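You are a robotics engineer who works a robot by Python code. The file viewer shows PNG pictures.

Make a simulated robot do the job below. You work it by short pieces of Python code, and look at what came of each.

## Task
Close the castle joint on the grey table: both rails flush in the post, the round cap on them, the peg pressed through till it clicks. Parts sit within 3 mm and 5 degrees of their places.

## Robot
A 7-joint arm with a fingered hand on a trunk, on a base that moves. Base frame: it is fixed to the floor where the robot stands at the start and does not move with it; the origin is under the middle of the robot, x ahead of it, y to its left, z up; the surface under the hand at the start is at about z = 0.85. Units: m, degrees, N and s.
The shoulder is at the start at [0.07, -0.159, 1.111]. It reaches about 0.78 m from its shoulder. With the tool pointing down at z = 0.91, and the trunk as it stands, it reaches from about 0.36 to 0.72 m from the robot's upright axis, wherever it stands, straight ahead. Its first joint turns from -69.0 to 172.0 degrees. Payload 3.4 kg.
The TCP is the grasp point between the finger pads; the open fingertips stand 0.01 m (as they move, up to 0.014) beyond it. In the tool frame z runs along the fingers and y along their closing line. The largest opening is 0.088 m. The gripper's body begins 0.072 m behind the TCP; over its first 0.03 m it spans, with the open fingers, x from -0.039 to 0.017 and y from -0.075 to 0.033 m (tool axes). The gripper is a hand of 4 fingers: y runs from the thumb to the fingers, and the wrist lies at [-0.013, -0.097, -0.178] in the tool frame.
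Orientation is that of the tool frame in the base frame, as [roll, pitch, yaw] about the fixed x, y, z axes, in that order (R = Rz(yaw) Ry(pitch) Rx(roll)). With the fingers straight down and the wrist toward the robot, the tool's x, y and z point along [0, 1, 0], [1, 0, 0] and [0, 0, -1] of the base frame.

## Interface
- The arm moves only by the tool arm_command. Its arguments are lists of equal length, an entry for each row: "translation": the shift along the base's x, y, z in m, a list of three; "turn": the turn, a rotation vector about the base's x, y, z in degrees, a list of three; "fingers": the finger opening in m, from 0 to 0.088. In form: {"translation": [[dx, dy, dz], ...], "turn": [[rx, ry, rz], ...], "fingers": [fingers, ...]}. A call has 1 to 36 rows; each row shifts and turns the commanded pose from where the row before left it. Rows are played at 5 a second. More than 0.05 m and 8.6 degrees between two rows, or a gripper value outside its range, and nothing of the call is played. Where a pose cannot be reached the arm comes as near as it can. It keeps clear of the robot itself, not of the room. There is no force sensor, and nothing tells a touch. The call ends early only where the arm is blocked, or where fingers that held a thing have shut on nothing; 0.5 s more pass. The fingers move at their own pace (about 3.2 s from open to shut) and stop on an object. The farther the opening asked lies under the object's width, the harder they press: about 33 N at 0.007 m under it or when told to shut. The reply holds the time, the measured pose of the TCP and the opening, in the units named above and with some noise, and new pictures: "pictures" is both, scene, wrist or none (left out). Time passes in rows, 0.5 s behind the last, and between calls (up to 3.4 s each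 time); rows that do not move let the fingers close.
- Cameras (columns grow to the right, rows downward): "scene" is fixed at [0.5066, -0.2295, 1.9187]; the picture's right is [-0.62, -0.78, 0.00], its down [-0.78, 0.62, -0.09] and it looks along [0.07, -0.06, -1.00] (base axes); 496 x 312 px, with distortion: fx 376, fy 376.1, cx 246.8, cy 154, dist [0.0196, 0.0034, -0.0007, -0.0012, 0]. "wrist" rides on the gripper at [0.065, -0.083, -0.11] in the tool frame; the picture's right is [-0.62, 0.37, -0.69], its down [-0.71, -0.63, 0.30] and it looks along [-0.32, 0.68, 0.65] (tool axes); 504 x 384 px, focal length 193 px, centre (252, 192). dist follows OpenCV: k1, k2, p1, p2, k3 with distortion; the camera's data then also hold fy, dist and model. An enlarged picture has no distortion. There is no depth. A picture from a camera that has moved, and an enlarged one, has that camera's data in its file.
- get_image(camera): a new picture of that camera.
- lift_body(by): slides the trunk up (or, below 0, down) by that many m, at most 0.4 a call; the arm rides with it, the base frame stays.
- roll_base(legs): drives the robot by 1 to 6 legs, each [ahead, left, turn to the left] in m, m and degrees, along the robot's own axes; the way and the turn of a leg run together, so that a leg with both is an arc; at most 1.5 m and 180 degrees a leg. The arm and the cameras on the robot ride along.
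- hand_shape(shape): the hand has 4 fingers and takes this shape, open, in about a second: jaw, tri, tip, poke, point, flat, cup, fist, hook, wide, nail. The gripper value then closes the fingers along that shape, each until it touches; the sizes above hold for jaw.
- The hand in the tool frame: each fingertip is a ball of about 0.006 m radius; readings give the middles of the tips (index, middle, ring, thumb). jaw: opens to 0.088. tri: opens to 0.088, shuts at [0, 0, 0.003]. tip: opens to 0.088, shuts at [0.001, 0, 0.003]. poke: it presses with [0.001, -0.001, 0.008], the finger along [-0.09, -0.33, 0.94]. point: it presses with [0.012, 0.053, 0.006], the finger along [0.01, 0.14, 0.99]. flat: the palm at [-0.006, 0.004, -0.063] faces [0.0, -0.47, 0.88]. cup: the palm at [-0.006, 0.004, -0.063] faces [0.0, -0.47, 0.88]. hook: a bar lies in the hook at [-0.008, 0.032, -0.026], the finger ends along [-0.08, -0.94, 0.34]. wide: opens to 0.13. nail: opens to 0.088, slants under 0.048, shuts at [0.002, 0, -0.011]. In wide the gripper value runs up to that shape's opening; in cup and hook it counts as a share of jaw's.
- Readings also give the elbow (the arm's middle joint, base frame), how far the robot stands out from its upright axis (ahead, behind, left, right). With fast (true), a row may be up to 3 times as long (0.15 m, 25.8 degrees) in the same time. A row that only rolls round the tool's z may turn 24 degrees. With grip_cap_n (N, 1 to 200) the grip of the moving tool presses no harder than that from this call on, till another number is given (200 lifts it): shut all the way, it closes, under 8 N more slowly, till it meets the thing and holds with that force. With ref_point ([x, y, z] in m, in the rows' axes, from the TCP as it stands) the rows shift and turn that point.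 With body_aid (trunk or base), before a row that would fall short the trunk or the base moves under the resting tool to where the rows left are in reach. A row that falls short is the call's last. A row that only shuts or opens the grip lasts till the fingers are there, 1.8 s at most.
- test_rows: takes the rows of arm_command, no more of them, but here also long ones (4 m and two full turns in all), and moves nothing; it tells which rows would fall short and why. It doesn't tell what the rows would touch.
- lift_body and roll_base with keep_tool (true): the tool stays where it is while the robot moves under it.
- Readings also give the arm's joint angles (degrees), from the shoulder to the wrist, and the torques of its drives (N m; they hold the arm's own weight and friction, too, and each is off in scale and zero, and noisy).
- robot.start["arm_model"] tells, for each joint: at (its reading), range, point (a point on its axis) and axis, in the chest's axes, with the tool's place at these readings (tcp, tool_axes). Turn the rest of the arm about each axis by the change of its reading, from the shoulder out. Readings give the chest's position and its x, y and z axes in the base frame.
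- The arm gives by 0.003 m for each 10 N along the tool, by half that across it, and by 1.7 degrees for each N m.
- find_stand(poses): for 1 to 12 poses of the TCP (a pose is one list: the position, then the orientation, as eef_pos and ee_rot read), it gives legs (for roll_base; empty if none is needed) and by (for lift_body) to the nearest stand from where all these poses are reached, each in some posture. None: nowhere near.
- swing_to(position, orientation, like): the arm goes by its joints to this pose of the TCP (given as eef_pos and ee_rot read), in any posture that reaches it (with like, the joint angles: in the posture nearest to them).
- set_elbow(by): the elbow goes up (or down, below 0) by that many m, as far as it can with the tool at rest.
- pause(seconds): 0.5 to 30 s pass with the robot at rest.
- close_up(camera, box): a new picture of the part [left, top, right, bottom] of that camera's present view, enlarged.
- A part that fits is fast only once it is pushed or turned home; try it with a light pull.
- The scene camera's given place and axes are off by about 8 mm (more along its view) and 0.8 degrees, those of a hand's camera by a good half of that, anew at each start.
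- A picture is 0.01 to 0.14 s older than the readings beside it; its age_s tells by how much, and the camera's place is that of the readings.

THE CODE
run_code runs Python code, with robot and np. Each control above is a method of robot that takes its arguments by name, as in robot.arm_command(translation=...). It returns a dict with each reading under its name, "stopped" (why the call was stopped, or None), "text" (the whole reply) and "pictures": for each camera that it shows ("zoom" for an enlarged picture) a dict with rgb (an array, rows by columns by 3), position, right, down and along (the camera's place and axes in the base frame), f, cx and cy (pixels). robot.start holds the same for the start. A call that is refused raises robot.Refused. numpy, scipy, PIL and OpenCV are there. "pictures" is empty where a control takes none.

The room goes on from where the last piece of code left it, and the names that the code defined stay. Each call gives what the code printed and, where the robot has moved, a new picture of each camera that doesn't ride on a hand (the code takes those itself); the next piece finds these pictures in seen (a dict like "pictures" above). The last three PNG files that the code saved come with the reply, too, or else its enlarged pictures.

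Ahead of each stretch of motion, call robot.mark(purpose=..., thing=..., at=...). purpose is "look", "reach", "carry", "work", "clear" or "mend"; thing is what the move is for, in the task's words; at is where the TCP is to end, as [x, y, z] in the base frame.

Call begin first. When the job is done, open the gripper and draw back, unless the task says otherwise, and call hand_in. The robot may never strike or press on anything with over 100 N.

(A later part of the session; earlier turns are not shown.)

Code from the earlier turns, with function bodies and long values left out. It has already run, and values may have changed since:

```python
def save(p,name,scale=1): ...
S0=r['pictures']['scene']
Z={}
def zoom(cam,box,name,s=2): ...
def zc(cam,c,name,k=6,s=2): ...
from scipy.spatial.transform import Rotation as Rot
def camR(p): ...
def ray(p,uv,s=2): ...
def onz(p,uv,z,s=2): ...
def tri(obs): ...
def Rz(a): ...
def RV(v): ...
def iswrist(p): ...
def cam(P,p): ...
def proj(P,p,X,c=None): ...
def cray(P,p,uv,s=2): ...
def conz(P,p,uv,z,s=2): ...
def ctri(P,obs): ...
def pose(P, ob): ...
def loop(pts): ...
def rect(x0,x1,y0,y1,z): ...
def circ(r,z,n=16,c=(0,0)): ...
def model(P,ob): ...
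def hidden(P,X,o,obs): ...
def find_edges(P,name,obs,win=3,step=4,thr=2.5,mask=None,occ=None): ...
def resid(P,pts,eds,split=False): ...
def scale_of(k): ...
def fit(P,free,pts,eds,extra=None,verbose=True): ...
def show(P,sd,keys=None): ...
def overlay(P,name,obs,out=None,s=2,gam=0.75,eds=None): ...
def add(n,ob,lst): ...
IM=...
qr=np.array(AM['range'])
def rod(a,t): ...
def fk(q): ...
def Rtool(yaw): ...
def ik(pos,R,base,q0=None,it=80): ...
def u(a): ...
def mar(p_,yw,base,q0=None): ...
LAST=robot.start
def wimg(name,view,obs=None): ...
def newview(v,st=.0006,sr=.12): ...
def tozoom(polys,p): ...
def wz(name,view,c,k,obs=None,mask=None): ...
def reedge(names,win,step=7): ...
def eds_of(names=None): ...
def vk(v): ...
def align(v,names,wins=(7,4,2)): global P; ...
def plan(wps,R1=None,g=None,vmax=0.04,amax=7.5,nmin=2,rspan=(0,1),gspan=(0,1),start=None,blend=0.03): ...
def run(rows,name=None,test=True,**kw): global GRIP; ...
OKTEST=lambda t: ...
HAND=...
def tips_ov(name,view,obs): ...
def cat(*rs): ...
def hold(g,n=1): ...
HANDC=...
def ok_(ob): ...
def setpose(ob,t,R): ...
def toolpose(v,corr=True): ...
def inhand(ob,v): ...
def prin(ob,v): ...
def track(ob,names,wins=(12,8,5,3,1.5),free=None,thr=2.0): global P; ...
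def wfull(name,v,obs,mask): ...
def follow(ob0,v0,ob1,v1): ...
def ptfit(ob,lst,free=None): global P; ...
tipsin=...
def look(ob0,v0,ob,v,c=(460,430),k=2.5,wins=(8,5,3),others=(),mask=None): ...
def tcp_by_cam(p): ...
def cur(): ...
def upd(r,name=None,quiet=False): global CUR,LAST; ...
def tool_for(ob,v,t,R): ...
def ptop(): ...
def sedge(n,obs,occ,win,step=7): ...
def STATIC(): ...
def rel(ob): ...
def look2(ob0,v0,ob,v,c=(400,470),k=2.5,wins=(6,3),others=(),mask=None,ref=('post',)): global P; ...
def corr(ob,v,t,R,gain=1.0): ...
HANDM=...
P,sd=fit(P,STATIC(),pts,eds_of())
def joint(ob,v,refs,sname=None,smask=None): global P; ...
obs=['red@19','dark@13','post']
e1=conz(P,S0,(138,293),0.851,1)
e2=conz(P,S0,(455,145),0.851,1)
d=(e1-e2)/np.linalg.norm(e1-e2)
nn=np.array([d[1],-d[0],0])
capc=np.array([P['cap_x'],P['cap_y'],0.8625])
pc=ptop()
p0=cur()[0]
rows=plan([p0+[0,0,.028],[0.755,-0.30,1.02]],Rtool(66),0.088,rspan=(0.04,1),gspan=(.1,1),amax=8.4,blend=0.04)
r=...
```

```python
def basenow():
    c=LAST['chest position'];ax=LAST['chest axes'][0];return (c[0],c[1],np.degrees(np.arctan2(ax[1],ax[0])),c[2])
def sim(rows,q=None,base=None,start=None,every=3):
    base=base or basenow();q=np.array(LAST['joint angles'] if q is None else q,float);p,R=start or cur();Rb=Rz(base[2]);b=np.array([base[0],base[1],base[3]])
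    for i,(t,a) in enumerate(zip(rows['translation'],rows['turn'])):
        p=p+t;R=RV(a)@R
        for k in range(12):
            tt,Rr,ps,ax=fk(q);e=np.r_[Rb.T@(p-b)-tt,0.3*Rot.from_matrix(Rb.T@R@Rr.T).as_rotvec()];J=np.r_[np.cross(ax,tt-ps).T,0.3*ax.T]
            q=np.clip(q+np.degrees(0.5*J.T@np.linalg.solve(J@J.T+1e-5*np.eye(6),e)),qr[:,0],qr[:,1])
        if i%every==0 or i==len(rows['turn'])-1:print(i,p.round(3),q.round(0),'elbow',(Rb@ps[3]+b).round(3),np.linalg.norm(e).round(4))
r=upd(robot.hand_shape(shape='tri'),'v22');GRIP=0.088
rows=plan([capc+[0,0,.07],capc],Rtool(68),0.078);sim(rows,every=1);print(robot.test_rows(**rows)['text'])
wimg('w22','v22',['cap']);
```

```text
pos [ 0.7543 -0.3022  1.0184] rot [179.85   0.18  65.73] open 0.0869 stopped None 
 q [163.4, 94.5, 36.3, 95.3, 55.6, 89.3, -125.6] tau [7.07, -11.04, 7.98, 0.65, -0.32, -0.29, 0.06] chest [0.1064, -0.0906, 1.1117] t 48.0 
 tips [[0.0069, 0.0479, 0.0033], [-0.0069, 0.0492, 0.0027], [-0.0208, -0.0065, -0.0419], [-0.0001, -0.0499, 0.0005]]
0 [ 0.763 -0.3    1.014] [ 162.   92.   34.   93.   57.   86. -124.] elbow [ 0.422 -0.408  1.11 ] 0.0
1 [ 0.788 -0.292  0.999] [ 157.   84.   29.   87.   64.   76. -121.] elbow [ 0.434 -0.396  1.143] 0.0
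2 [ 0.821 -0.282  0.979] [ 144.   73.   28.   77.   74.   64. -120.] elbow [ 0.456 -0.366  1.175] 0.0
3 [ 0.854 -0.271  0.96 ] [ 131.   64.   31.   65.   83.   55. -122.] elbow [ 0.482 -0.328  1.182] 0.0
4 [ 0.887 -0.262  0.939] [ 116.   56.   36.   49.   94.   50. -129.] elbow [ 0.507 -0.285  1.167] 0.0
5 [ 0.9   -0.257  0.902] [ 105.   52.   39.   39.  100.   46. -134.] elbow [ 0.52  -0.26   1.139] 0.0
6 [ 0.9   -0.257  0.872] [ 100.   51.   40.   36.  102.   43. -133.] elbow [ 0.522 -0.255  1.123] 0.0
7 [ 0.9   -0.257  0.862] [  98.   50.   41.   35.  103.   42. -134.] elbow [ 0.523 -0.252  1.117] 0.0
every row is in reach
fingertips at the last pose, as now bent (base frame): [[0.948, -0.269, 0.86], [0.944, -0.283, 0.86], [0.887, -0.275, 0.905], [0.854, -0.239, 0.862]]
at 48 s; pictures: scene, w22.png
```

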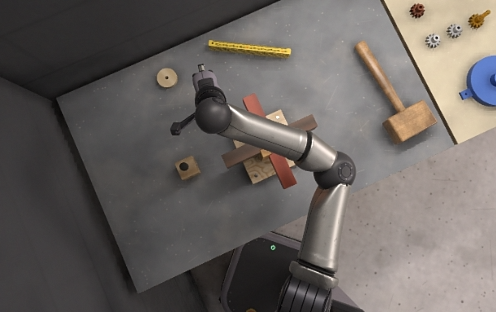

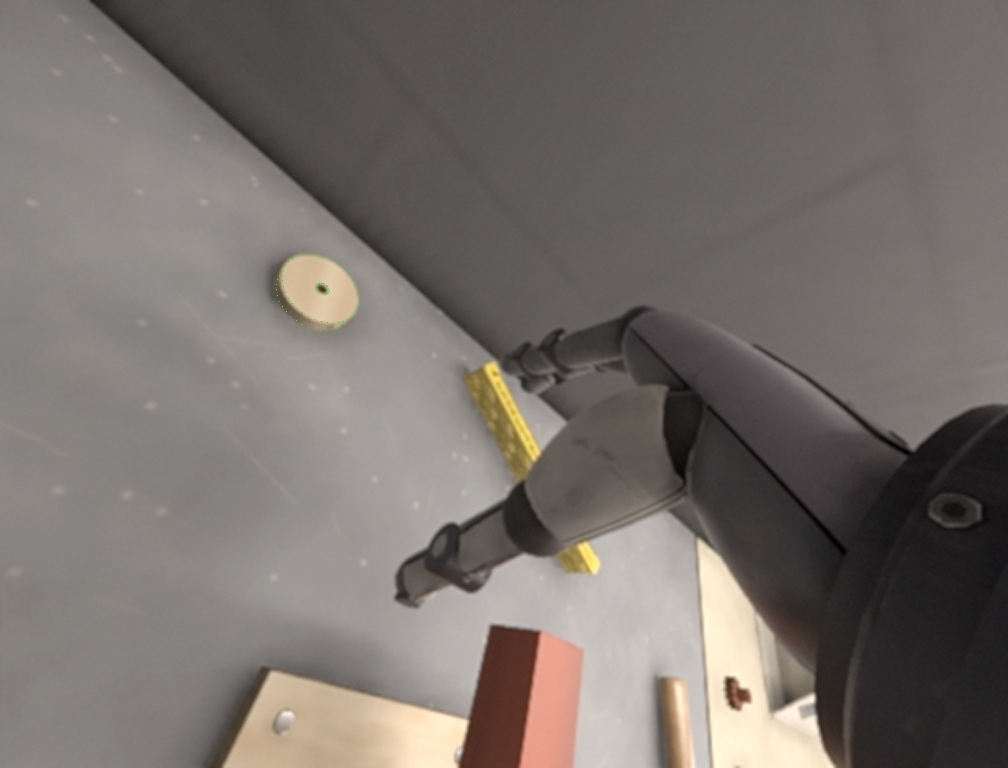

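```python
rows=plan([capc+[-.002,0,.075],capc+[0,0,.03]],Rtool(68),0.074,vmax=0.035,gspan=(0,.7))
r=run(rows,'v23');print(r['elbow'])
wfull('w23','v23',['cap'],HAND);wz('w23a','v23',(440,450),3.5,['cap'],None);tips_ov('w23a','v23',['cap'])
```

```text
test: every row is in reach
fingertips at the last pose, as now bent (base frame): [[0.948, -0.269, 0.89], [0.945, -0.283, 0.89], [0.887, -0.275, 0.935], [0.855, -0.239, 0.892]]
9 rows
pos [ 0.8993 -0.2584  0.894 ] rot [-179.86    0.31   67.71] open 0.0756 stopped None 
 q [104.0, 53.1, 42.3, 39.8, 96.6, 46.1, -132.2] tau [14.18, -3.15, 3.87, -3.59, -0.22, -0.35, 0.05] chest [0.1076, -0.0913, 1.1098] t 50.4 
 tips [[0.0067, 0.0412, 0.0052], [-0.0067, 0.0431, 0.0041], [-0.0211, -0.0064, -0.047], [0.0004, -0.0436, 0.0017]]
[0.5203, -0.2626, 1.1334]
at 50 s; pictures: scene, ov_w23a.png
```

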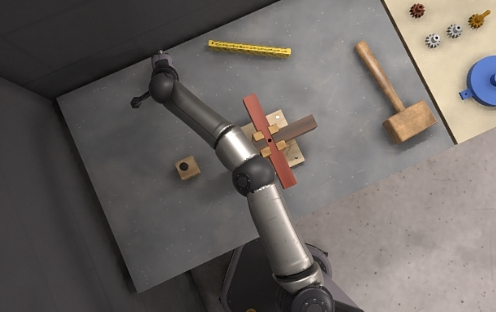

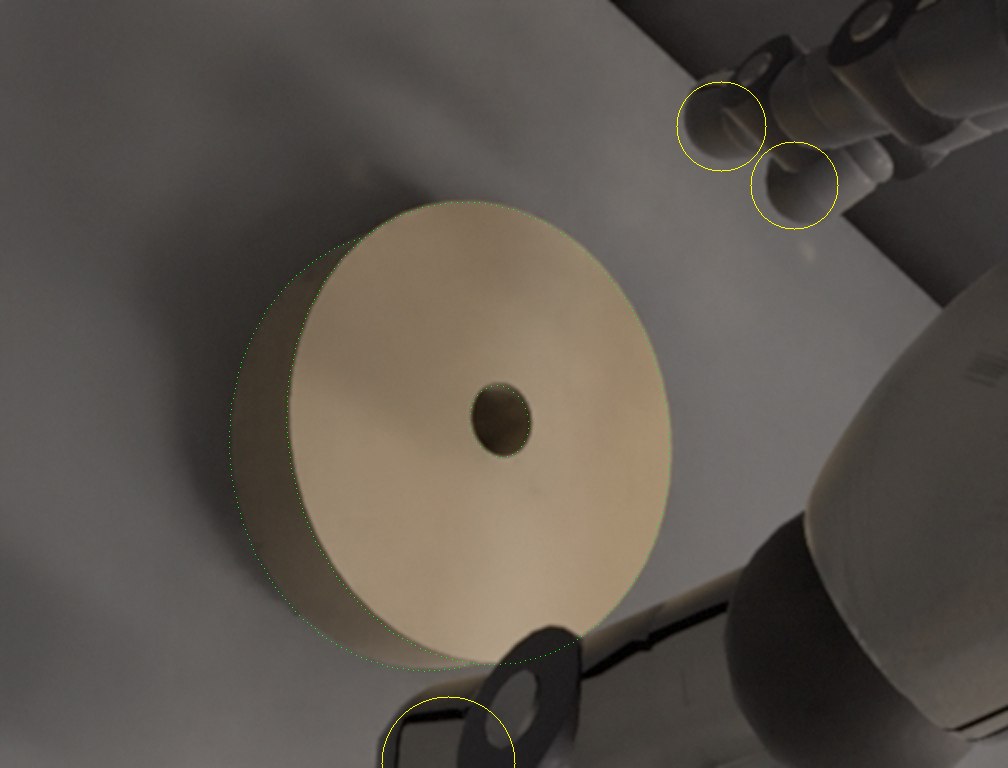

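```python
HANDT=[[(490,355),(545,322),(640,298),(760,335),(910,425),(1008,395),(1008,768),(805,768),(810,685),(720,580),(675,515),(560,580),(470,595),(395,575),(400,520),(445,500),(500,485),(530,450),(550,420),(505,410)]]
IM['w23a']=(['cap'],tozoom(HANDT,Z['w23a']))
for w in(3,2):
    e=find_edges(P,'w23a',['cap'],win=w,step=3,mask=IM['w23a'][1]);P,sd=fit(P,vk('v23')+['c_rh'],[],e)
show(P,sd);prin('cap','v23')
p,Rt=toolpose('v23');gp=np.array([P['cap_x'],P['cap_y'],P['zt']+0.0108])
r=run(cat(plan([cur()[0]+gp-p],Rtool(68)@RV([-1.3,0,0]),vmax=0.012),hold(0.074),hold(0.0),hold(0.0)),'v24',grip_cap_n=14)
print(r['elbow'])
setpose('cap@24',*pose(P,'cap'));wz('w24a','v24',(480,450),3.5,['cap@24'],HANDT)
def ck(ob): return [k for k in ok_(ob) if not k.endswith('_a')]
track('cap@24',['w24a'],(10,6,3,1.5),free=ck('cap@24'));prin('cap@24','v24');tipsin('cap@24','v24');tips_ov('w24a','v24',['cap@24'])
```

```text
n 252 rms 0.452 med 0.129
n 249 rms 0.224 med 0.115
v23_tx=-0.23(0.06), v23_ty=0.07(0.06), v23_tz=-0.30(0.13), v23_rx=0.01(0.06), v23_ry=-0.02(0.07), v23_rz=0.00(0.07), c_rh=4.45(0.05)
cap in hand mm [ 1.64  0.95 41.77] rot [  0.06  -0.32 -67.71]
test: every row is in reach
fingertips at the last pose, as now bent (base frame): [[0.943, -0.266, 0.858], [0.94, -0.279, 0.861], [0.888, -0.274, 0.909], [0.862, -0.241, 0.859]]
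7 rows
pos [ 0.9031 -0.2571  0.8627] rot [178.63  -0.26  68.22] open 0.0539 stopped None 
 q [98.9, 52.1, 42.3, 38.5, 96.5, 40.8, -129.8] tau [15.04, -2.23, 3.88, -4.0, -0.17, -0.31, 0.0] chest [0.1075, -0.0913, 1.1098] t 53.7 
 tips [[0.0069, 0.0361, 0.0051], [-0.0076, 0.0343, 0.0027], [-0.0209, -0.0057, -0.0518], [0.0007, -0.0255, 0.0021]]
[0.5203, -0.2592, 1.118]
n 18 rms 0.352 med 0.292
cap@24_x=901.55(1.15), cap@24_y=-257.05(1.02), cap@24_z=850.52(1.61), cap@24_r=3.62(0.94), cap@24_p=-2.96(1.22)
cap@24 in hand mm [-0.59 -1.71 12.16] rot [  2.47  -3.7  -68.23]
tips in cap@24 [[38.1, -6.6, 6.5], [31.1, -19.2, 9.9], [-9.4, -13.0, 65.3], [-21.3, 10.7, 9.9]]
at 54 s; pictures: scene, ov_w24a.png
```

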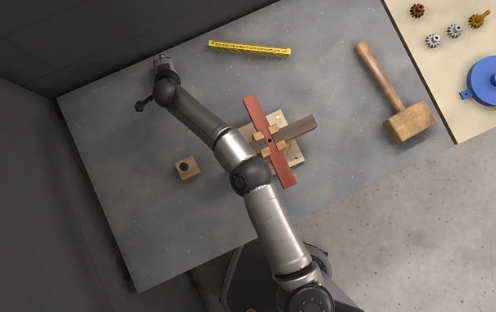

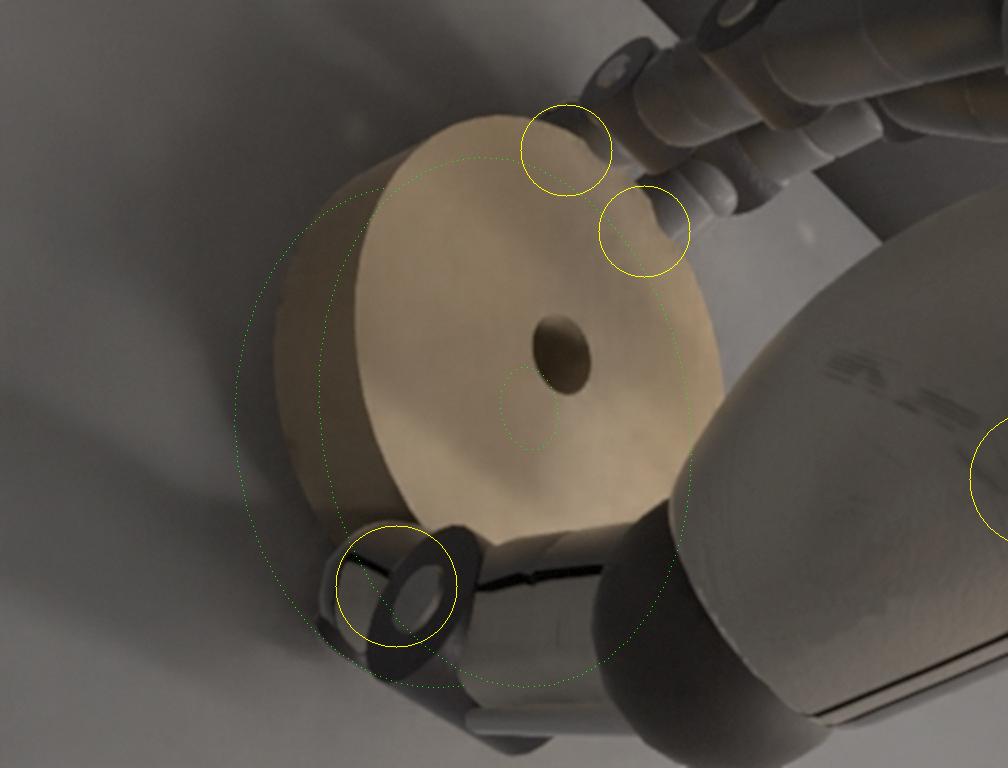

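```python
x=conz(P,Z['w24a'],(562,354),P['zt']+P['c_H']);setpose('cap@24',x-[0,0,P['c_H']],np.eye(3))
def fromzoom(poly,p):
    k=p['f']/193.2;return [(2*((x/2-p['cx'])/k+252),2*((y/2-p['cy'])/k+192)) for x,y in poly]
HCAP=[fromzoom([(555,130),(600,30),(1008,0),(1008,768),(400,768),(305,630),(320,540),(380,508),(480,515),(620,505),(665,490),(715,385),(760,300),(700,240),(660,250)],Z['w24a']),HANDC[0][2:11]+[(530,480),(560,425)]]
IM['w24a']=(['cap@24'],tozoom(HCAP,Z['w24a']))
track('cap@24',['w24a'],(5,3,1.5),free=ck('cap@24'),thr=1.2);prin('cap@24','v24');tipsin('cap@24','v24');tips_ov('w24a','v24',['cap@24'])
b=basenow();bc=np.array([b[0],b[1],0])
robot.mark(purpose='carry',thing='round cap',at=(ptop()+[0,0,.010]).round(4).tolist())
p0=cur()[0]
rows=plan([p0+[-.002,0,.09],[0.80,-0.245,1.04]],vmax=0.03,blend=0.06);sim(rows)
r=run(rows,'v25')
if r:
    print(r['elbow']);follow('cap@24','v24','cap@25','v25');wz('w25a','v25',(480,450),3.5,['cap@25'],HCAP)
    track('cap@25',['w25a'],(8,5,3,1.5),free=ck('cap@25'),thr=1.2);prin('cap@25','v25');tipsin('cap@25','v25');tips_ov('w25a','v25',['cap@25'])
```

```text
n 111 rms 0.234 med 0.132
cap@24_x=907.11(0.20), cap@24_y=-259.42(0.19), cap@24_z=852.99(0.25), cap@24_r=0.81(0.17), cap@24_p=-0.06(0.27)
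cap@24 in hand mm [-0.72  4.39  9.84] rot [  1.73   0.51 -68.22]
tips in cap@24 [[32.2, -4.6, 5.6], [25.0, -17.3, 8.0], [-18.3, -13.8, 61.5], [-27.4, 12.5, 6.9]]
0 [ 0.903 -0.257  0.87 ] [ 100.   52.   42.   39.   97.   42. -130.] elbow [ 0.522 -0.261  1.121] 0.0
3 [ 0.894 -0.256  0.943] [ 115.   56.   40.   48.   91.   50. -129.] elbow [ 0.509 -0.284  1.162] 0.0
6 [ 0.841 -0.25   1.004] [ 138.   66.   35.   72.   78.   63. -121.] elbow [ 0.472 -0.341  1.189] 0.0
9 [ 0.8   -0.245  1.04 ] [ 151.   73.   34.   84.   71.   75. -119.] elbow [ 0.451 -0.37   1.184] 0.0
test: every row is in reach
fingertips at the last pose, as now bent (base frame): [[0.835, -0.252, 1.036], [0.828, -0.264, 1.037], [0.784, -0.262, 1.091], [0.774, -0.234, 1.037]]
10 rows
pos [ 0.7995 -0.2454  1.0382] rot [178.38  -0.32  68.19] open 0.0536 stopped None 
 q [151.1, 73.4, 33.7, 84.6, 70.7, 74.9, -118.2] tau [9.91, -9.96, 8.0, -1.54, -0.23, -0.2, -0.05] chest [0.1071, -0.0917, 1.1098] t 56.1 
 tips [[0.0069, 0.0361, 0.0051], [-0.0076, 0.0343, 0.0027], [-0.021, -0.0031, -0.0555], [0.0007, -0.0255, 0.0021]]
[0.4474, -0.3717, 1.1852]
n 110 rms 0.273 med 0.136
cap@25_x=803.63(0.19), cap@25_y=-248.25(0.17), cap@25_z=1028.34(0.24), cap@25_r=0.59(0.16), cap@25_p=-0.32(0.27)
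cap@25 in hand mm [-1.19  4.64 10.01] rot [  1.56   0.61 -68.22]
tips in cap@25 [[32.1, -4.1, 5.7], [25.0, -16.8, 8.1], [-16.0, -14.5, 65.4], [-27.5, 13.1, 7.1]]
at 56 s; pictures: scene, ov_w24a.png, ov_w25a.png
```

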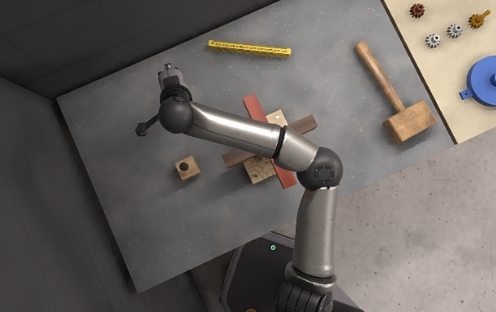

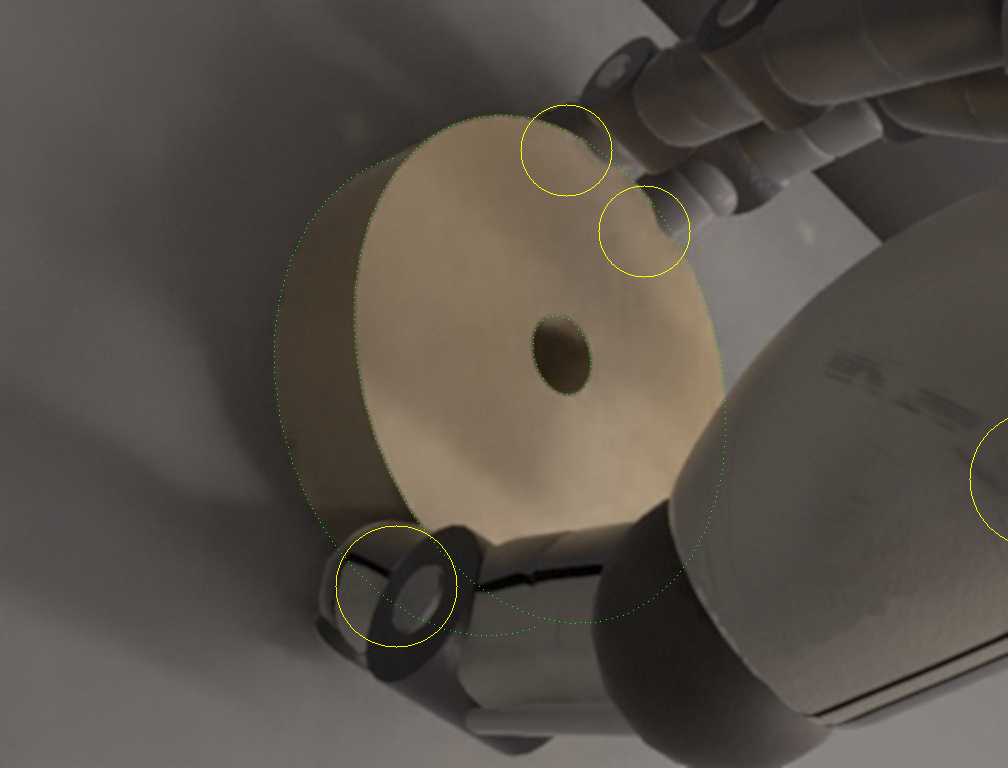

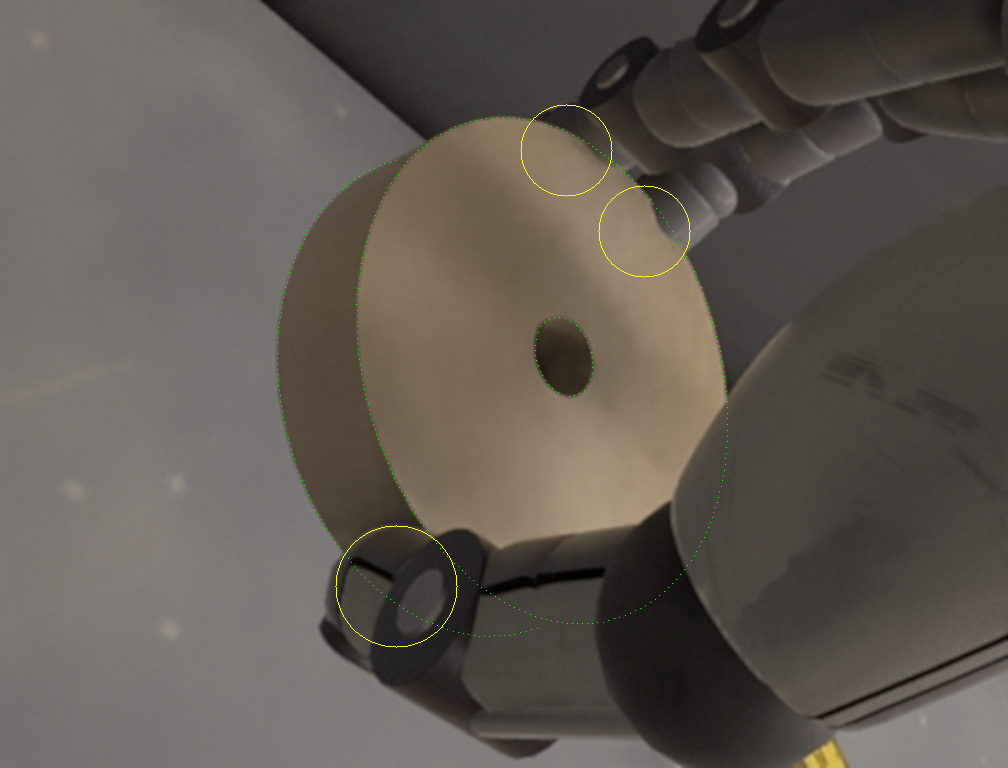

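```python
r=robot.roll_base(legs=[[-0.051,0.033,-20]]);upd(r,'v26');print(r['robot x, y, heading'],r['elbow'])
follow('cap@25','v25','cap@26','v26');wz('w26a','v26',(480,450),3.5,['cap@26'],HCAP)
track('cap@26',['w26a'],(5,3,1.5),free=ck('cap@26'),thr=1.2);prin('cap@26','v26')
ZTOP=P['zt']+P['p_fw']+P['d_H'];top=np.array([P['post_x'],P['post_y'],ZTOP]);print(top)
tp,Rt=tool_for('cap@26','v26',top+[0,0,0.009],Rz(65-68.2));print(tp,Rot.from_matrix(Rt).as_euler('xyz',degrees=True))
rows=plan([tp+[0.004,-0.006,0.022],tp],Rt,vmax=0.03,rspan=(0,.85));sim(rows)
r=run(rows,'v27')
JO=['post','dark@13','red@19']
def lookcap(ob0,v0,ob,v,mask=HCAP):
    global P
    if ob0: follow(ob0,v0,ob,v)
    n='w'+v[1:];obs=[ob]+JO;wfull(n,v,obs,mask);wz(n+'a',v,(470,460),3.3,obs,mask);wz(n+'b',v,(230,560),2.4,obs,mask)
    for w in(4,2.5,1.5):
        e=sum([find_edges(P,m,JO,win=w,step=6,mask=IM[m][1],occ=obs) for m in(n,n+'a',n+'b')],[]);P,sd=fit(P,vk(v),[],e,verbose=w<2)
    show(P,sd)
    if ob0: follow(ob0,v0,ob,v)
    track(ob,[n+'a'],(5,3,1.5),free=ck(ob),thr=1.2);prin(ob,v);print('cap-top mm',((pose(P,ob)[0]-top)*1000).round(2));overlay(P,n+'a',obs)
if r: lookcap('cap@26','v26','cap@27','v27');overlay(P,'w27',['cap@27']+JO)
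```

```text
pos [ 0.6423 -0.4652  1.0389] rot [178.52  -0.27  47.79] open 0.0536 stopped None 
 q [151.1, 73.3, 33.7, 84.4, 70.9, 74.9, -118.4] tau [9.6, -10.23, 7.88, -1.04, -0.33, -0.13, 0.14] chest [0.0468, -0.0799, 1.1101] t 57.8 
 tips [[0.0069, 0.0361, 0.0051], [-0.0076, 0.0343, 0.0027], [-0.021, -0.0031, -0.0555], [0.0003, -0.0275, 0.0023]]
[0.0441, -0.0788, 12.5] [0.2689, -0.4609, 1.1823]
n 110 rms 0.231 med 0.112
cap@26_x=645.15(0.13), cap@26_y=-469.57(0.22), cap@26_z=1028.69(0.23), cap@26_r=0.50(0.16), cap@26_p=-0.07(0.27)
cap@26 in hand mm [-1.35  4.79 10.3 ] rot [  1.54   0.76 -68.21]
[ 0.568  -0.3575  0.9908]
[ 0.564  -0.3541  1.0099] [178.3947   0.2209  65.0158]
0 [ 0.638 -0.459  1.038] [ 152.   74.   34.   86.   70.   75. -118.] elbow [ 0.268 -0.464  1.18 ] 0.0
3 [ 0.591 -0.393  1.034] [ 160.   85.   34.  107.   65.   84. -119.] elbow [ 0.242 -0.482  1.14 ] 0.0
6 [ 0.564 -0.354  1.01 ] [ 161.   91.   34.  118.   62.   86. -117.] elbow [ 0.234 -0.487  1.114] 0.0
test: every row is in reach
fingertips at the last pose, as now bent (base frame): [[0.599, -0.365, 1.007], [0.592, -0.377, 1.009], [0.551, -0.373, 1.066], [0.539, -0.344, 1.008]]
7 rows
pos [ 0.5637 -0.3531  1.0111] rot [178.49  -0.01  65.13] open 0.0536 stopped None 
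 q [153.1, 90.4, 41.9, 118.2, 62.0, 86.3, -117.0] tau [7.49, -8.14, 7.89, -0.66, -0.3, -0.18, -0.06] chest [0.0452, -0.0794, 1.1108] t 59.7 
 tips [[0.0069, 0.0361, 0.0051], [-0.0076, 0.0343, 0.0027], [-0.021, -0.0031, -0.0555], [0.0003, -0.0275, 0.0023]]
n 808 rms 0.453 med 0.287
v27_tx=0.79(0.05), v27_ty=-0.11(0.06), v27_tz=-0.12(0.10), v27_rx=-0.03(0.03), v27_ry=-0.10(0.03), v27_rz=0.03(0.02)
n 105 rms 0.359 med 0.221
cap@27_x=567.99(0.20), cap@27_y=-355.87(0.20), cap@27_z=1001.54(0.26), cap@27_r=0.53(0.18), cap@27_p=0.22(0.30)
cap@27 in hand mm [-0.96  4.07  9.58] rot [  2.01   0.86 -68.21]
cap-top mm [-0.    1.65 10.75]
at 60 s; pictures: scene, ov_w27a.png, ov_w27.png
```

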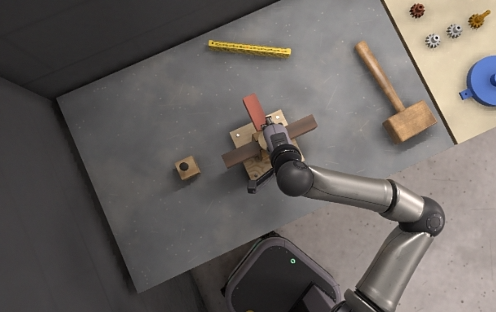

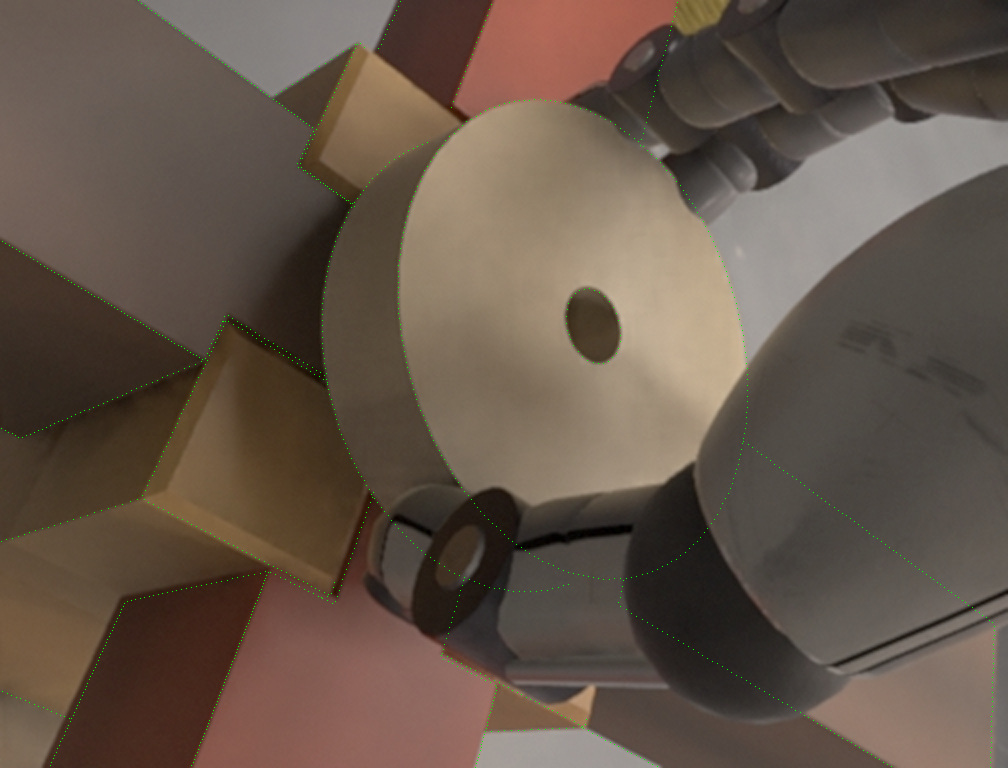

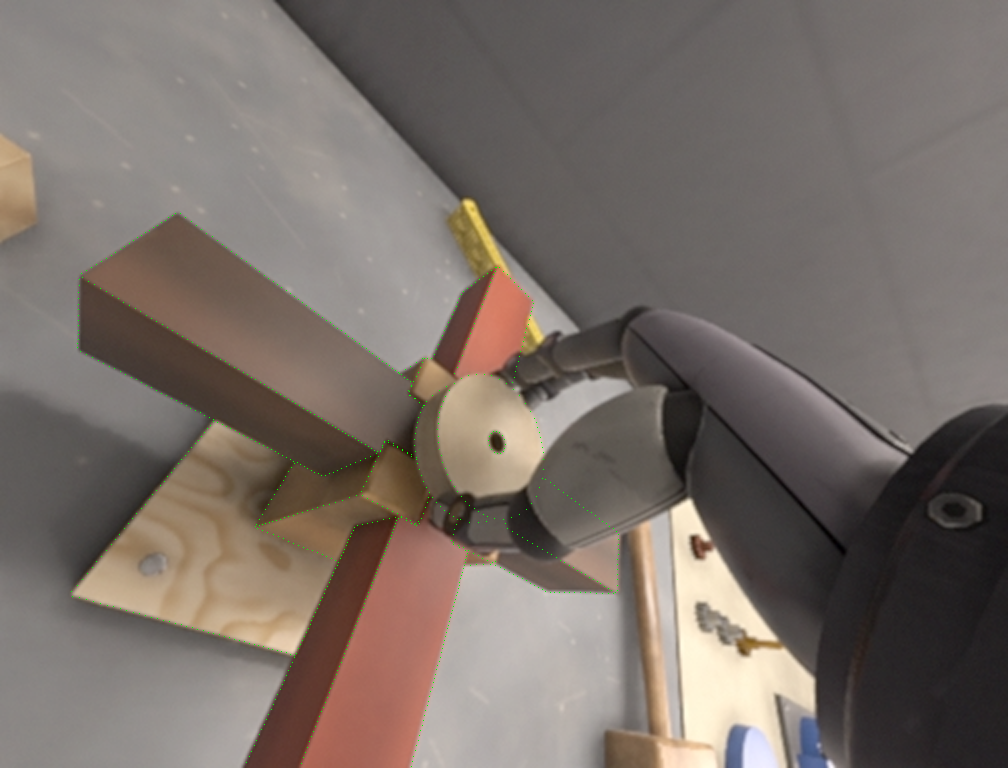

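```python
zc('scene',(268,143),'s27',6);overlay(P,'s27',['cap@27']+JO,'s27.png')
```

```text
s27 (312, 496, 3) 2254.1 120.6 221.4
at 60 s; pictures: s27.png
```

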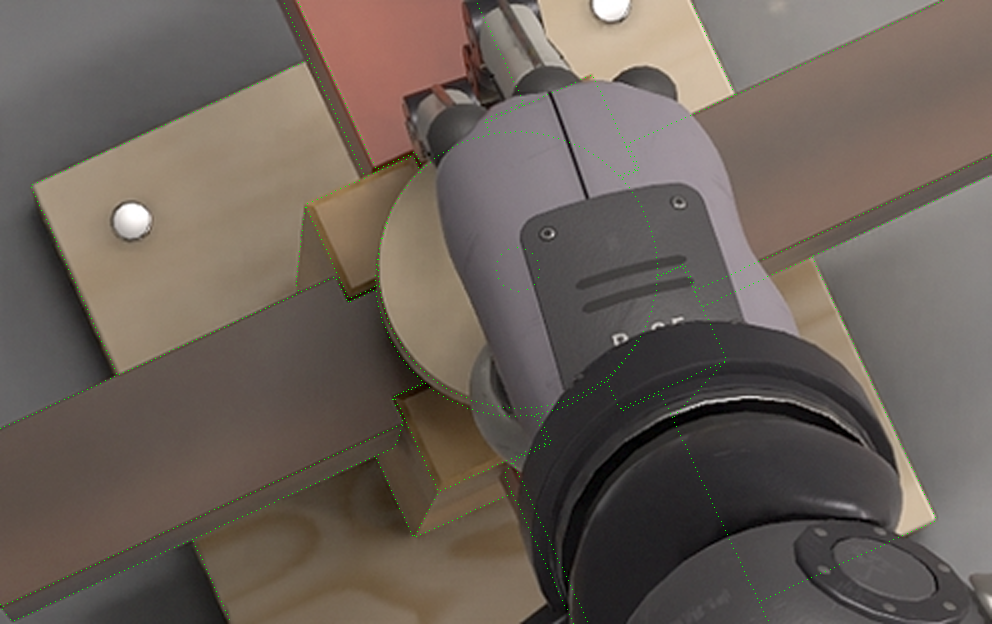

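```python
tp,Rt=corr('cap@27','v27',top+[0,0,0.0008],Rz(P['cap@27_a']));print(tp-cur()[0])
p0=cur()[0]
run(plan([[tp[0],tp[1],p0[2]-.005],tp],Rt,vmax=0.004,rspan=(0,.6)),'v28',test=False)
lookcap('cap@27','v27','cap@28','v28')
SM=[[(400,0),(400,130),(430,200),(445,280),(470,350),(465,400),(500,460),(500,624),(992,624),(992,0)]]
def capjoint(ob,v,sname,sm=SM):
    global P
    zc('scene',(268,143),sname,6);n='w'+v[1:]+'a'
    for w in(3,1.5):
        e=find_edges(P,n,[ob],win=w,step=4,mask=IM[n][1],thr=1.2)+find_edges(P,sname,[ob],win=w,step=3,mask=sm)
        P,sd=fit(P,ck(ob),[],e,verbose=w<2)
    show(P,sd);print('cap-top mm',((pose(P,ob)[0]-top)*1000).round(2));overlay(P,sname,[ob]+JO,sname+'.png')
capjoint('cap@28','v28','s28')
```

```text
[-0.     -0.0016 -0.01  ]
4 rows
pos [ 0.5632 -0.3563  1.0024] rot [178.09   0.57  65.13] open 0.0536 stopped None 
 q [152.5, 91.8, 41.3, 119.0, 60.0, 86.0, -117.1] tau [6.65, -7.59, 7.43, 0.03, -0.35, -0.06, -0.04] chest [0.0452, -0.0794, 1.1109] t 60.8 
 tips [[0.0069, 0.0361, 0.0051], [-0.0076, 0.0343, 0.0027], [-0.021, -0.0031, -0.0555], [0.0013, -0.0274, 0.0022]]
n 811 rms 0.447 med 0.267
v28_tx=-0.01(0.04), v28_ty=-0.16(0.05), v28_tz=-0.60(0.09), v28_rx=0.04(0.03), v28_ry=-0.05(0.02), v28_rz=-0.03(0.02)
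n 103 rms 0.266 med 0.174
cap@28_x=566.89(0.20), cap@28_y=-359.30(0.20), cap@28_z=992.32(0.25), cap@28_r=0.03(0.19), cap@28_p=0.07(0.30)
cap@28 in hand mm [-0.97  4.25  9.61] rot [  2.09   0.75 -68.22]
cap-top mm [-1.11 -1.78  1.53]
s28 (312, 496, 3) 2254.1 120.6 221.4
n 189 rms 0.35 med 0.233
cap@28_x=567.10(0.10), cap@28_y=-359.53(0.08), cap@28_z=992.04(0.12), cap@28_r=-0.08(0.15), cap@28_p=-0.02(0.23)
cap-top mm [-0.9  -2.01  1.24]
at 61 s; pictures: scene, ov_w28a.png, s28.png
```

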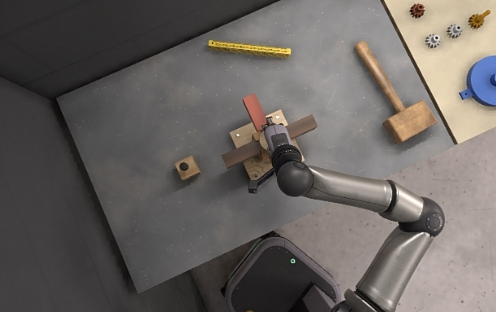

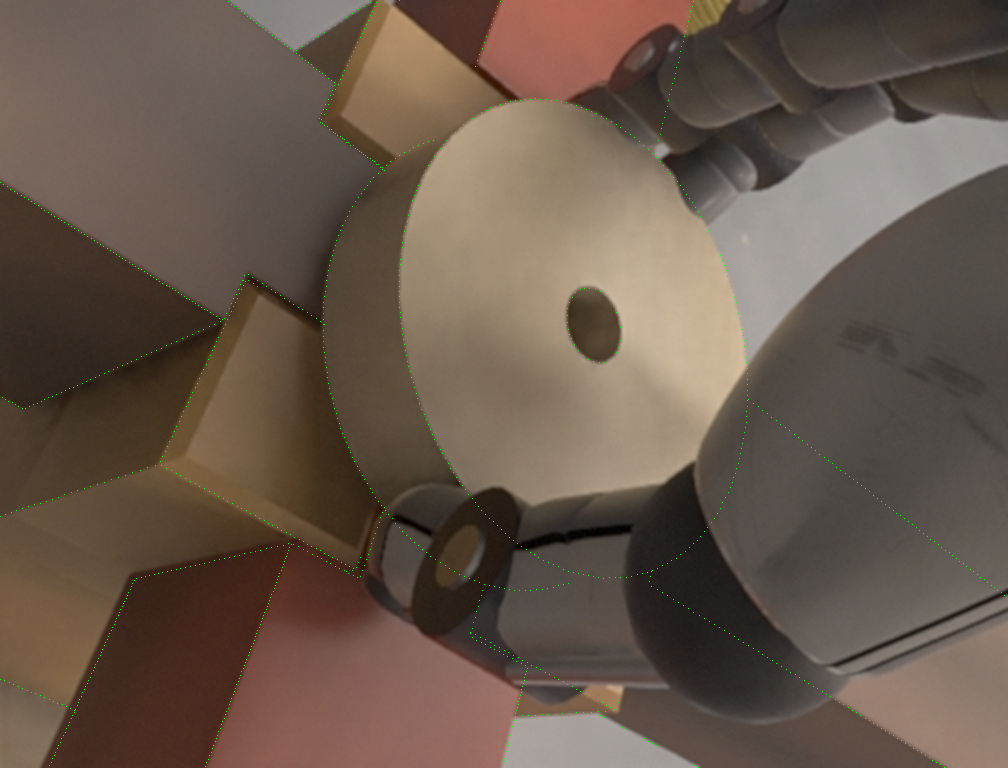

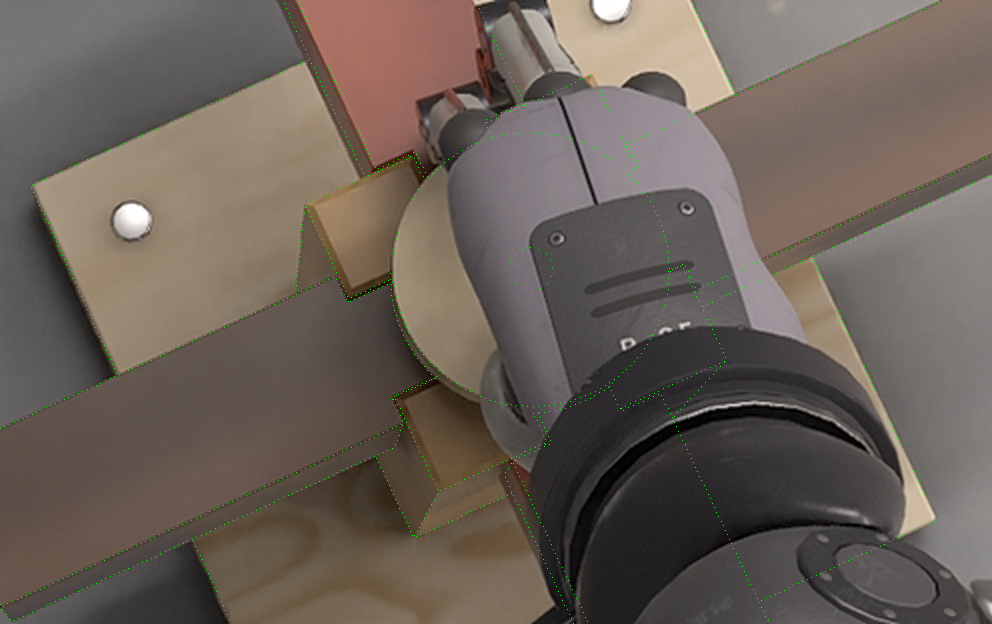

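```python
def nudge(d,name,n=3,turn=(0,0,0),g=None,**kw):
    rows=dict(translation=[(np.array(d)/1000/n).tolist()]*n,turn=[(np.array(turn)/n).tolist()]*n,fingers=[GRIP if g is None else g]*n);return run(rows,name,test=False,**kw)
nudge([0.45,1.3,-0.7],'v29')
lookcap('cap@28','v28','cap@29','v29');capjoint('cap@29','v29','s29')
```

```text
3 rows
pos [ 0.5633 -0.3558  1.0021] rot [178.13   0.59  65.13] open 0.0536 stopped None 
 q [152.5, 91.6, 41.2, 118.9, 60.1, 85.9, -117.0] tau [6.06, -8.72, 6.74, -0.18, -0.06, -0.23, 0.13] chest [0.045, -0.0795, 1.1109] t 61.6 
 tips [[0.0069, 0.0361, 0.0051], [-0.0076, 0.0349, 0.0036], [-0.021, -0.0031, -0.0555], [-0.0006, -0.0265, 0.0024]]
n 800 rms 0.448 med 0.278
v29_tx=-0.20(0.05), v29_ty=-0.21(0.05), v29_tz=-0.62(0.09), v29_rx=0.03(0.03), v29_ry=-0.07(0.02), v29_rz=-0.03(0.02)
n 87 rms 0.245 med 0.12
cap@29_x=566.90(0.26), cap@29_y=-359.18(0.28), cap@29_z=992.04(0.33), cap@29_r=0.11(0.21), cap@29_p=0.15(0.31)
cap@29 in hand mm [-1.24  4.47  9.64] rot [  2.19   0.74 -68.22]
cap-top mm [-1.1  -1.66  1.25]
s29 (312, 496, 3) 2254.1 120.6 221.4
n 190 rms 0.322 med 0.175
cap@29_x=566.97(0.10), cap@29_y=-359.40(0.08), cap@29_z=991.82(0.12), cap@29_r=-0.07(0.15), cap@29_p=0.20(0.23)
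cap-top mm [-1.02 -1.88  1.03]
at 62 s; pictures: scene, ov_w29a.png, s29.png
```

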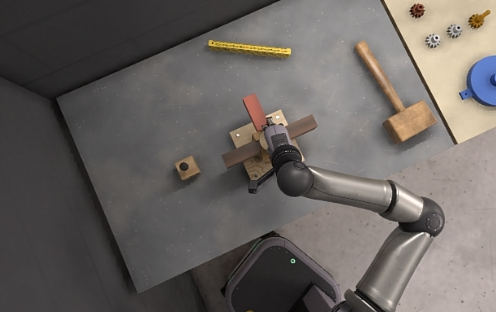

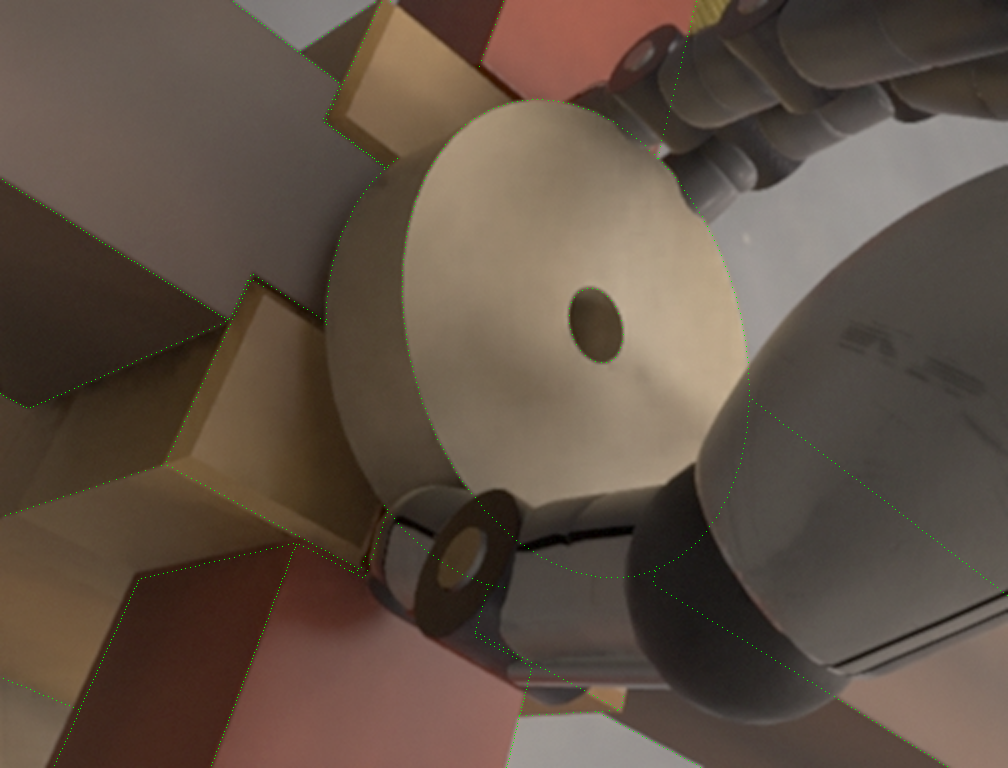

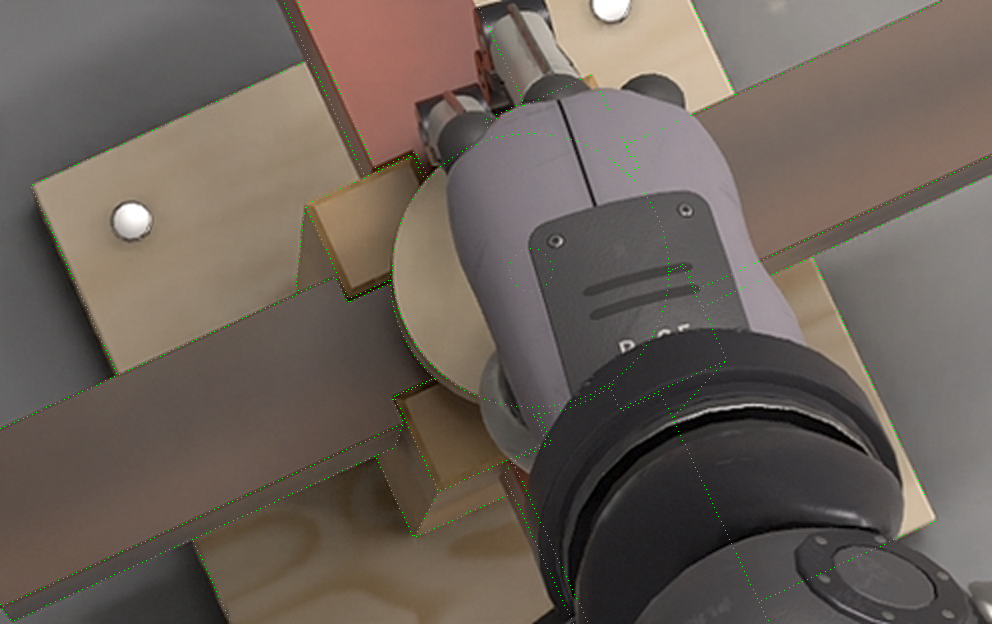

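```python
nudge([0,0.2,2.3],'v30')
lookcap('cap@29','v29','cap@30','v30');capjoint('cap@30','v30','s30')
```

```text
3 rows
pos [ 0.5632 -0.355   1.0016] rot [178.27   0.56  65.18] open 0.0536 stopped None 
 q [152.5, 91.4, 41.3, 118.9, 60.3, 86.0, -116.9] tau [8.02, -9.15, 8.57, -0.54, -0.3, -0.18, 0.04] chest [0.0452, -0.0794, 1.1108] t 62.5 
 tips [[0.0069, 0.0361, 0.0051], [-0.007, 0.0332, 0.0025], [-0.021, -0.0031, -0.0555], [0.0, -0.0266, 0.0017]]
n 805 rms 0.447 med 0.268
v30_tx=0.11(0.04), v30_ty=-0.21(0.06), v30_tz=0.75(0.10), v30_rx=-0.03(0.03), v30_ry=-0.11(0.02), v30_rz=-0.04(0.02)
n 103 rms 0.282 med 0.188
cap@30_x=566.90(0.20), cap@30_y=-357.88(0.20), cap@30_z=992.91(0.25), cap@30_r=0.07(0.19), cap@30_p=0.07(0.31)
cap@30 in hand mm [-0.86  4.11  9.58] rot [  2.04   0.64 -68.22]
cap-top mm [-1.1  -0.36  2.11]
s30 (312, 496, 3) 2254.1 120.6 221.4
n 192 rms 0.35 med 0.202
cap@30_x=567.20(0.10), cap@30_y=-358.27(0.08), cap@30_z=992.45(0.11), cap@30_r=-0.11(0.14), cap@30_p=-0.11(0.23)
cap-top mm [-0.8  -0.75  1.65]
at 62 s; pictures: scene, ov_w30a.png, s30.png
```

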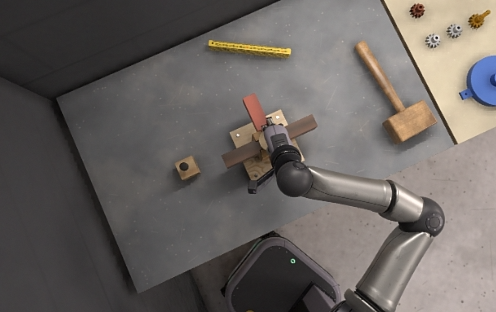

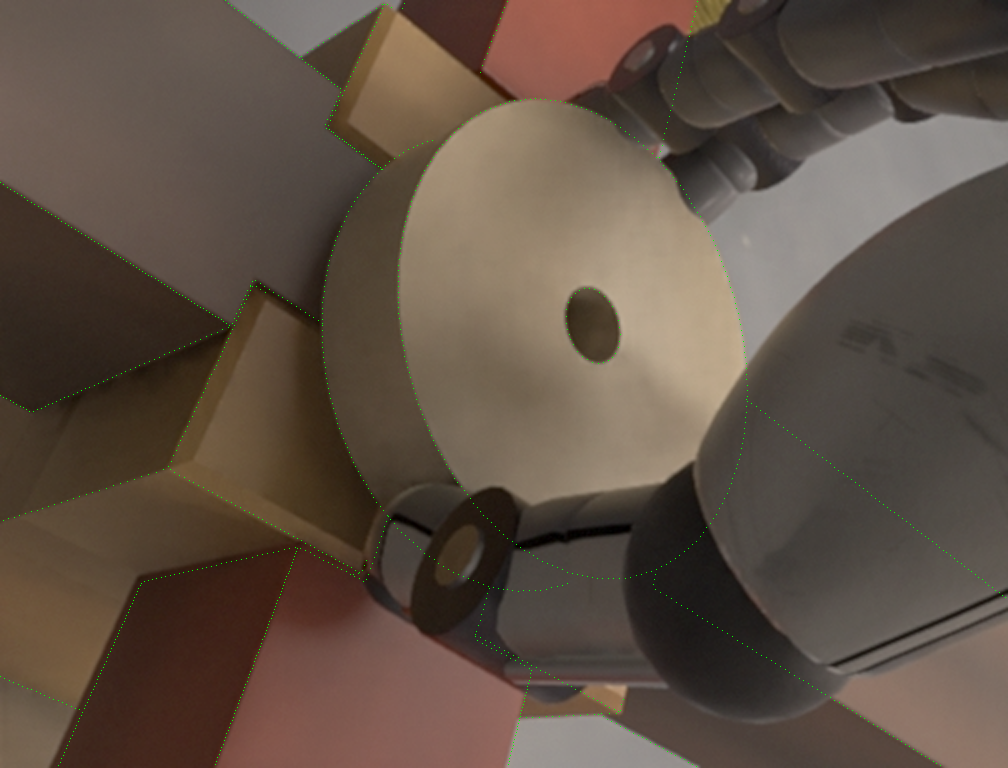

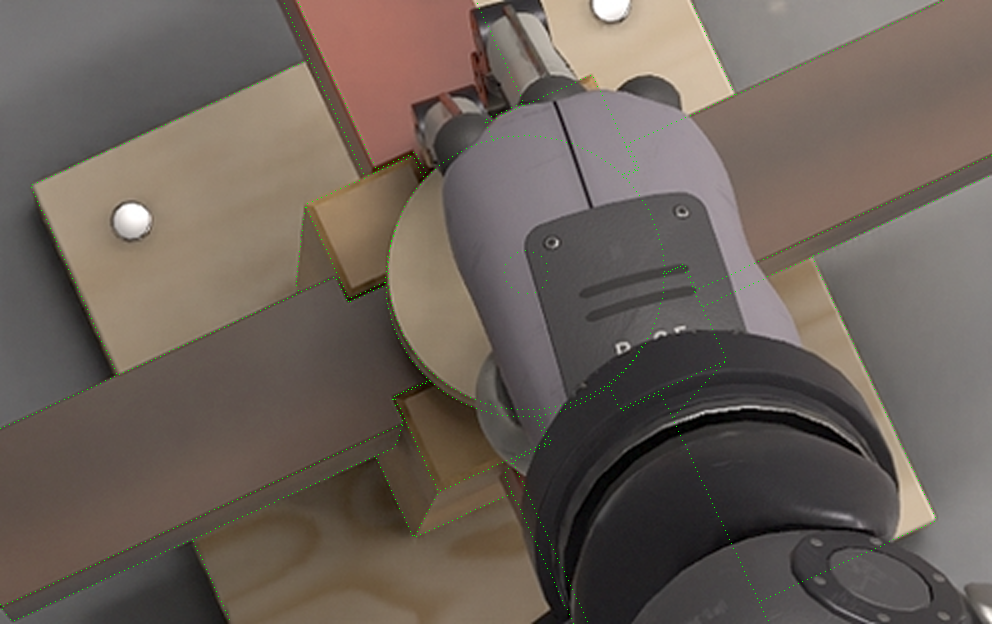

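```python
run(hold(0.054),'v31',test=False)
lookcap('cap@30','v30','cap@31','v31');capjoint('cap@31','v31','s31')
```

```text
1 rows
pos [ 0.5633 -0.355   1.002 ] rot [178.22   0.55  65.17] open 0.0573 stopped None 
 q [152.5, 91.4, 41.3, 118.9, 60.3, 86.0, -116.9] tau [7.69, -8.51, 7.6, -0.47, -0.42, -0.25, 0.04] chest [0.0452, -0.0794, 1.1108] t 63.3 
 tips [[0.0069, 0.0361, 0.0051], [-0.0072, 0.036, 0.0033], [-0.0216, -0.0056, -0.05], [0.0, -0.0295, 0.0026]]
n 806 rms 0.441 med 0.267
v31_tx=0.13(0.04), v31_ty=-0.19(0.06), v31_tz=0.85(0.10), v31_rx=-0.03(0.03), v31_ry=-0.12(0.02), v31_rz=-0.04(0.02)
n 105 rms 0.265 med 0.178
cap@31_x=566.63(0.19), cap@31_y=-357.86(0.20), cap@31_z=992.77(0.25), cap@31_r=0.12(0.18), cap@31_p=-0.11(0.30)
cap@31 in hand mm [-0.99  3.72 10.18] rot [  2.03   0.51 -68.22]
cap-top mm [-1.37 -0.34  1.97]
s31 (312, 496, 3) 2254.1 120.6 221.4
n 191 rms 0.311 med 0.198
cap@31_x=566.84(0.10), cap@31_y=-358.11(0.08), cap@31_z=992.47(0.11), cap@31_r=-0.01(0.15), cap@31_p=-0.24(0.23)
cap-top mm [-1.15 -0.59  1.67]
at 63 s; pictures: scene, ov_w31a.png, s31.png
```

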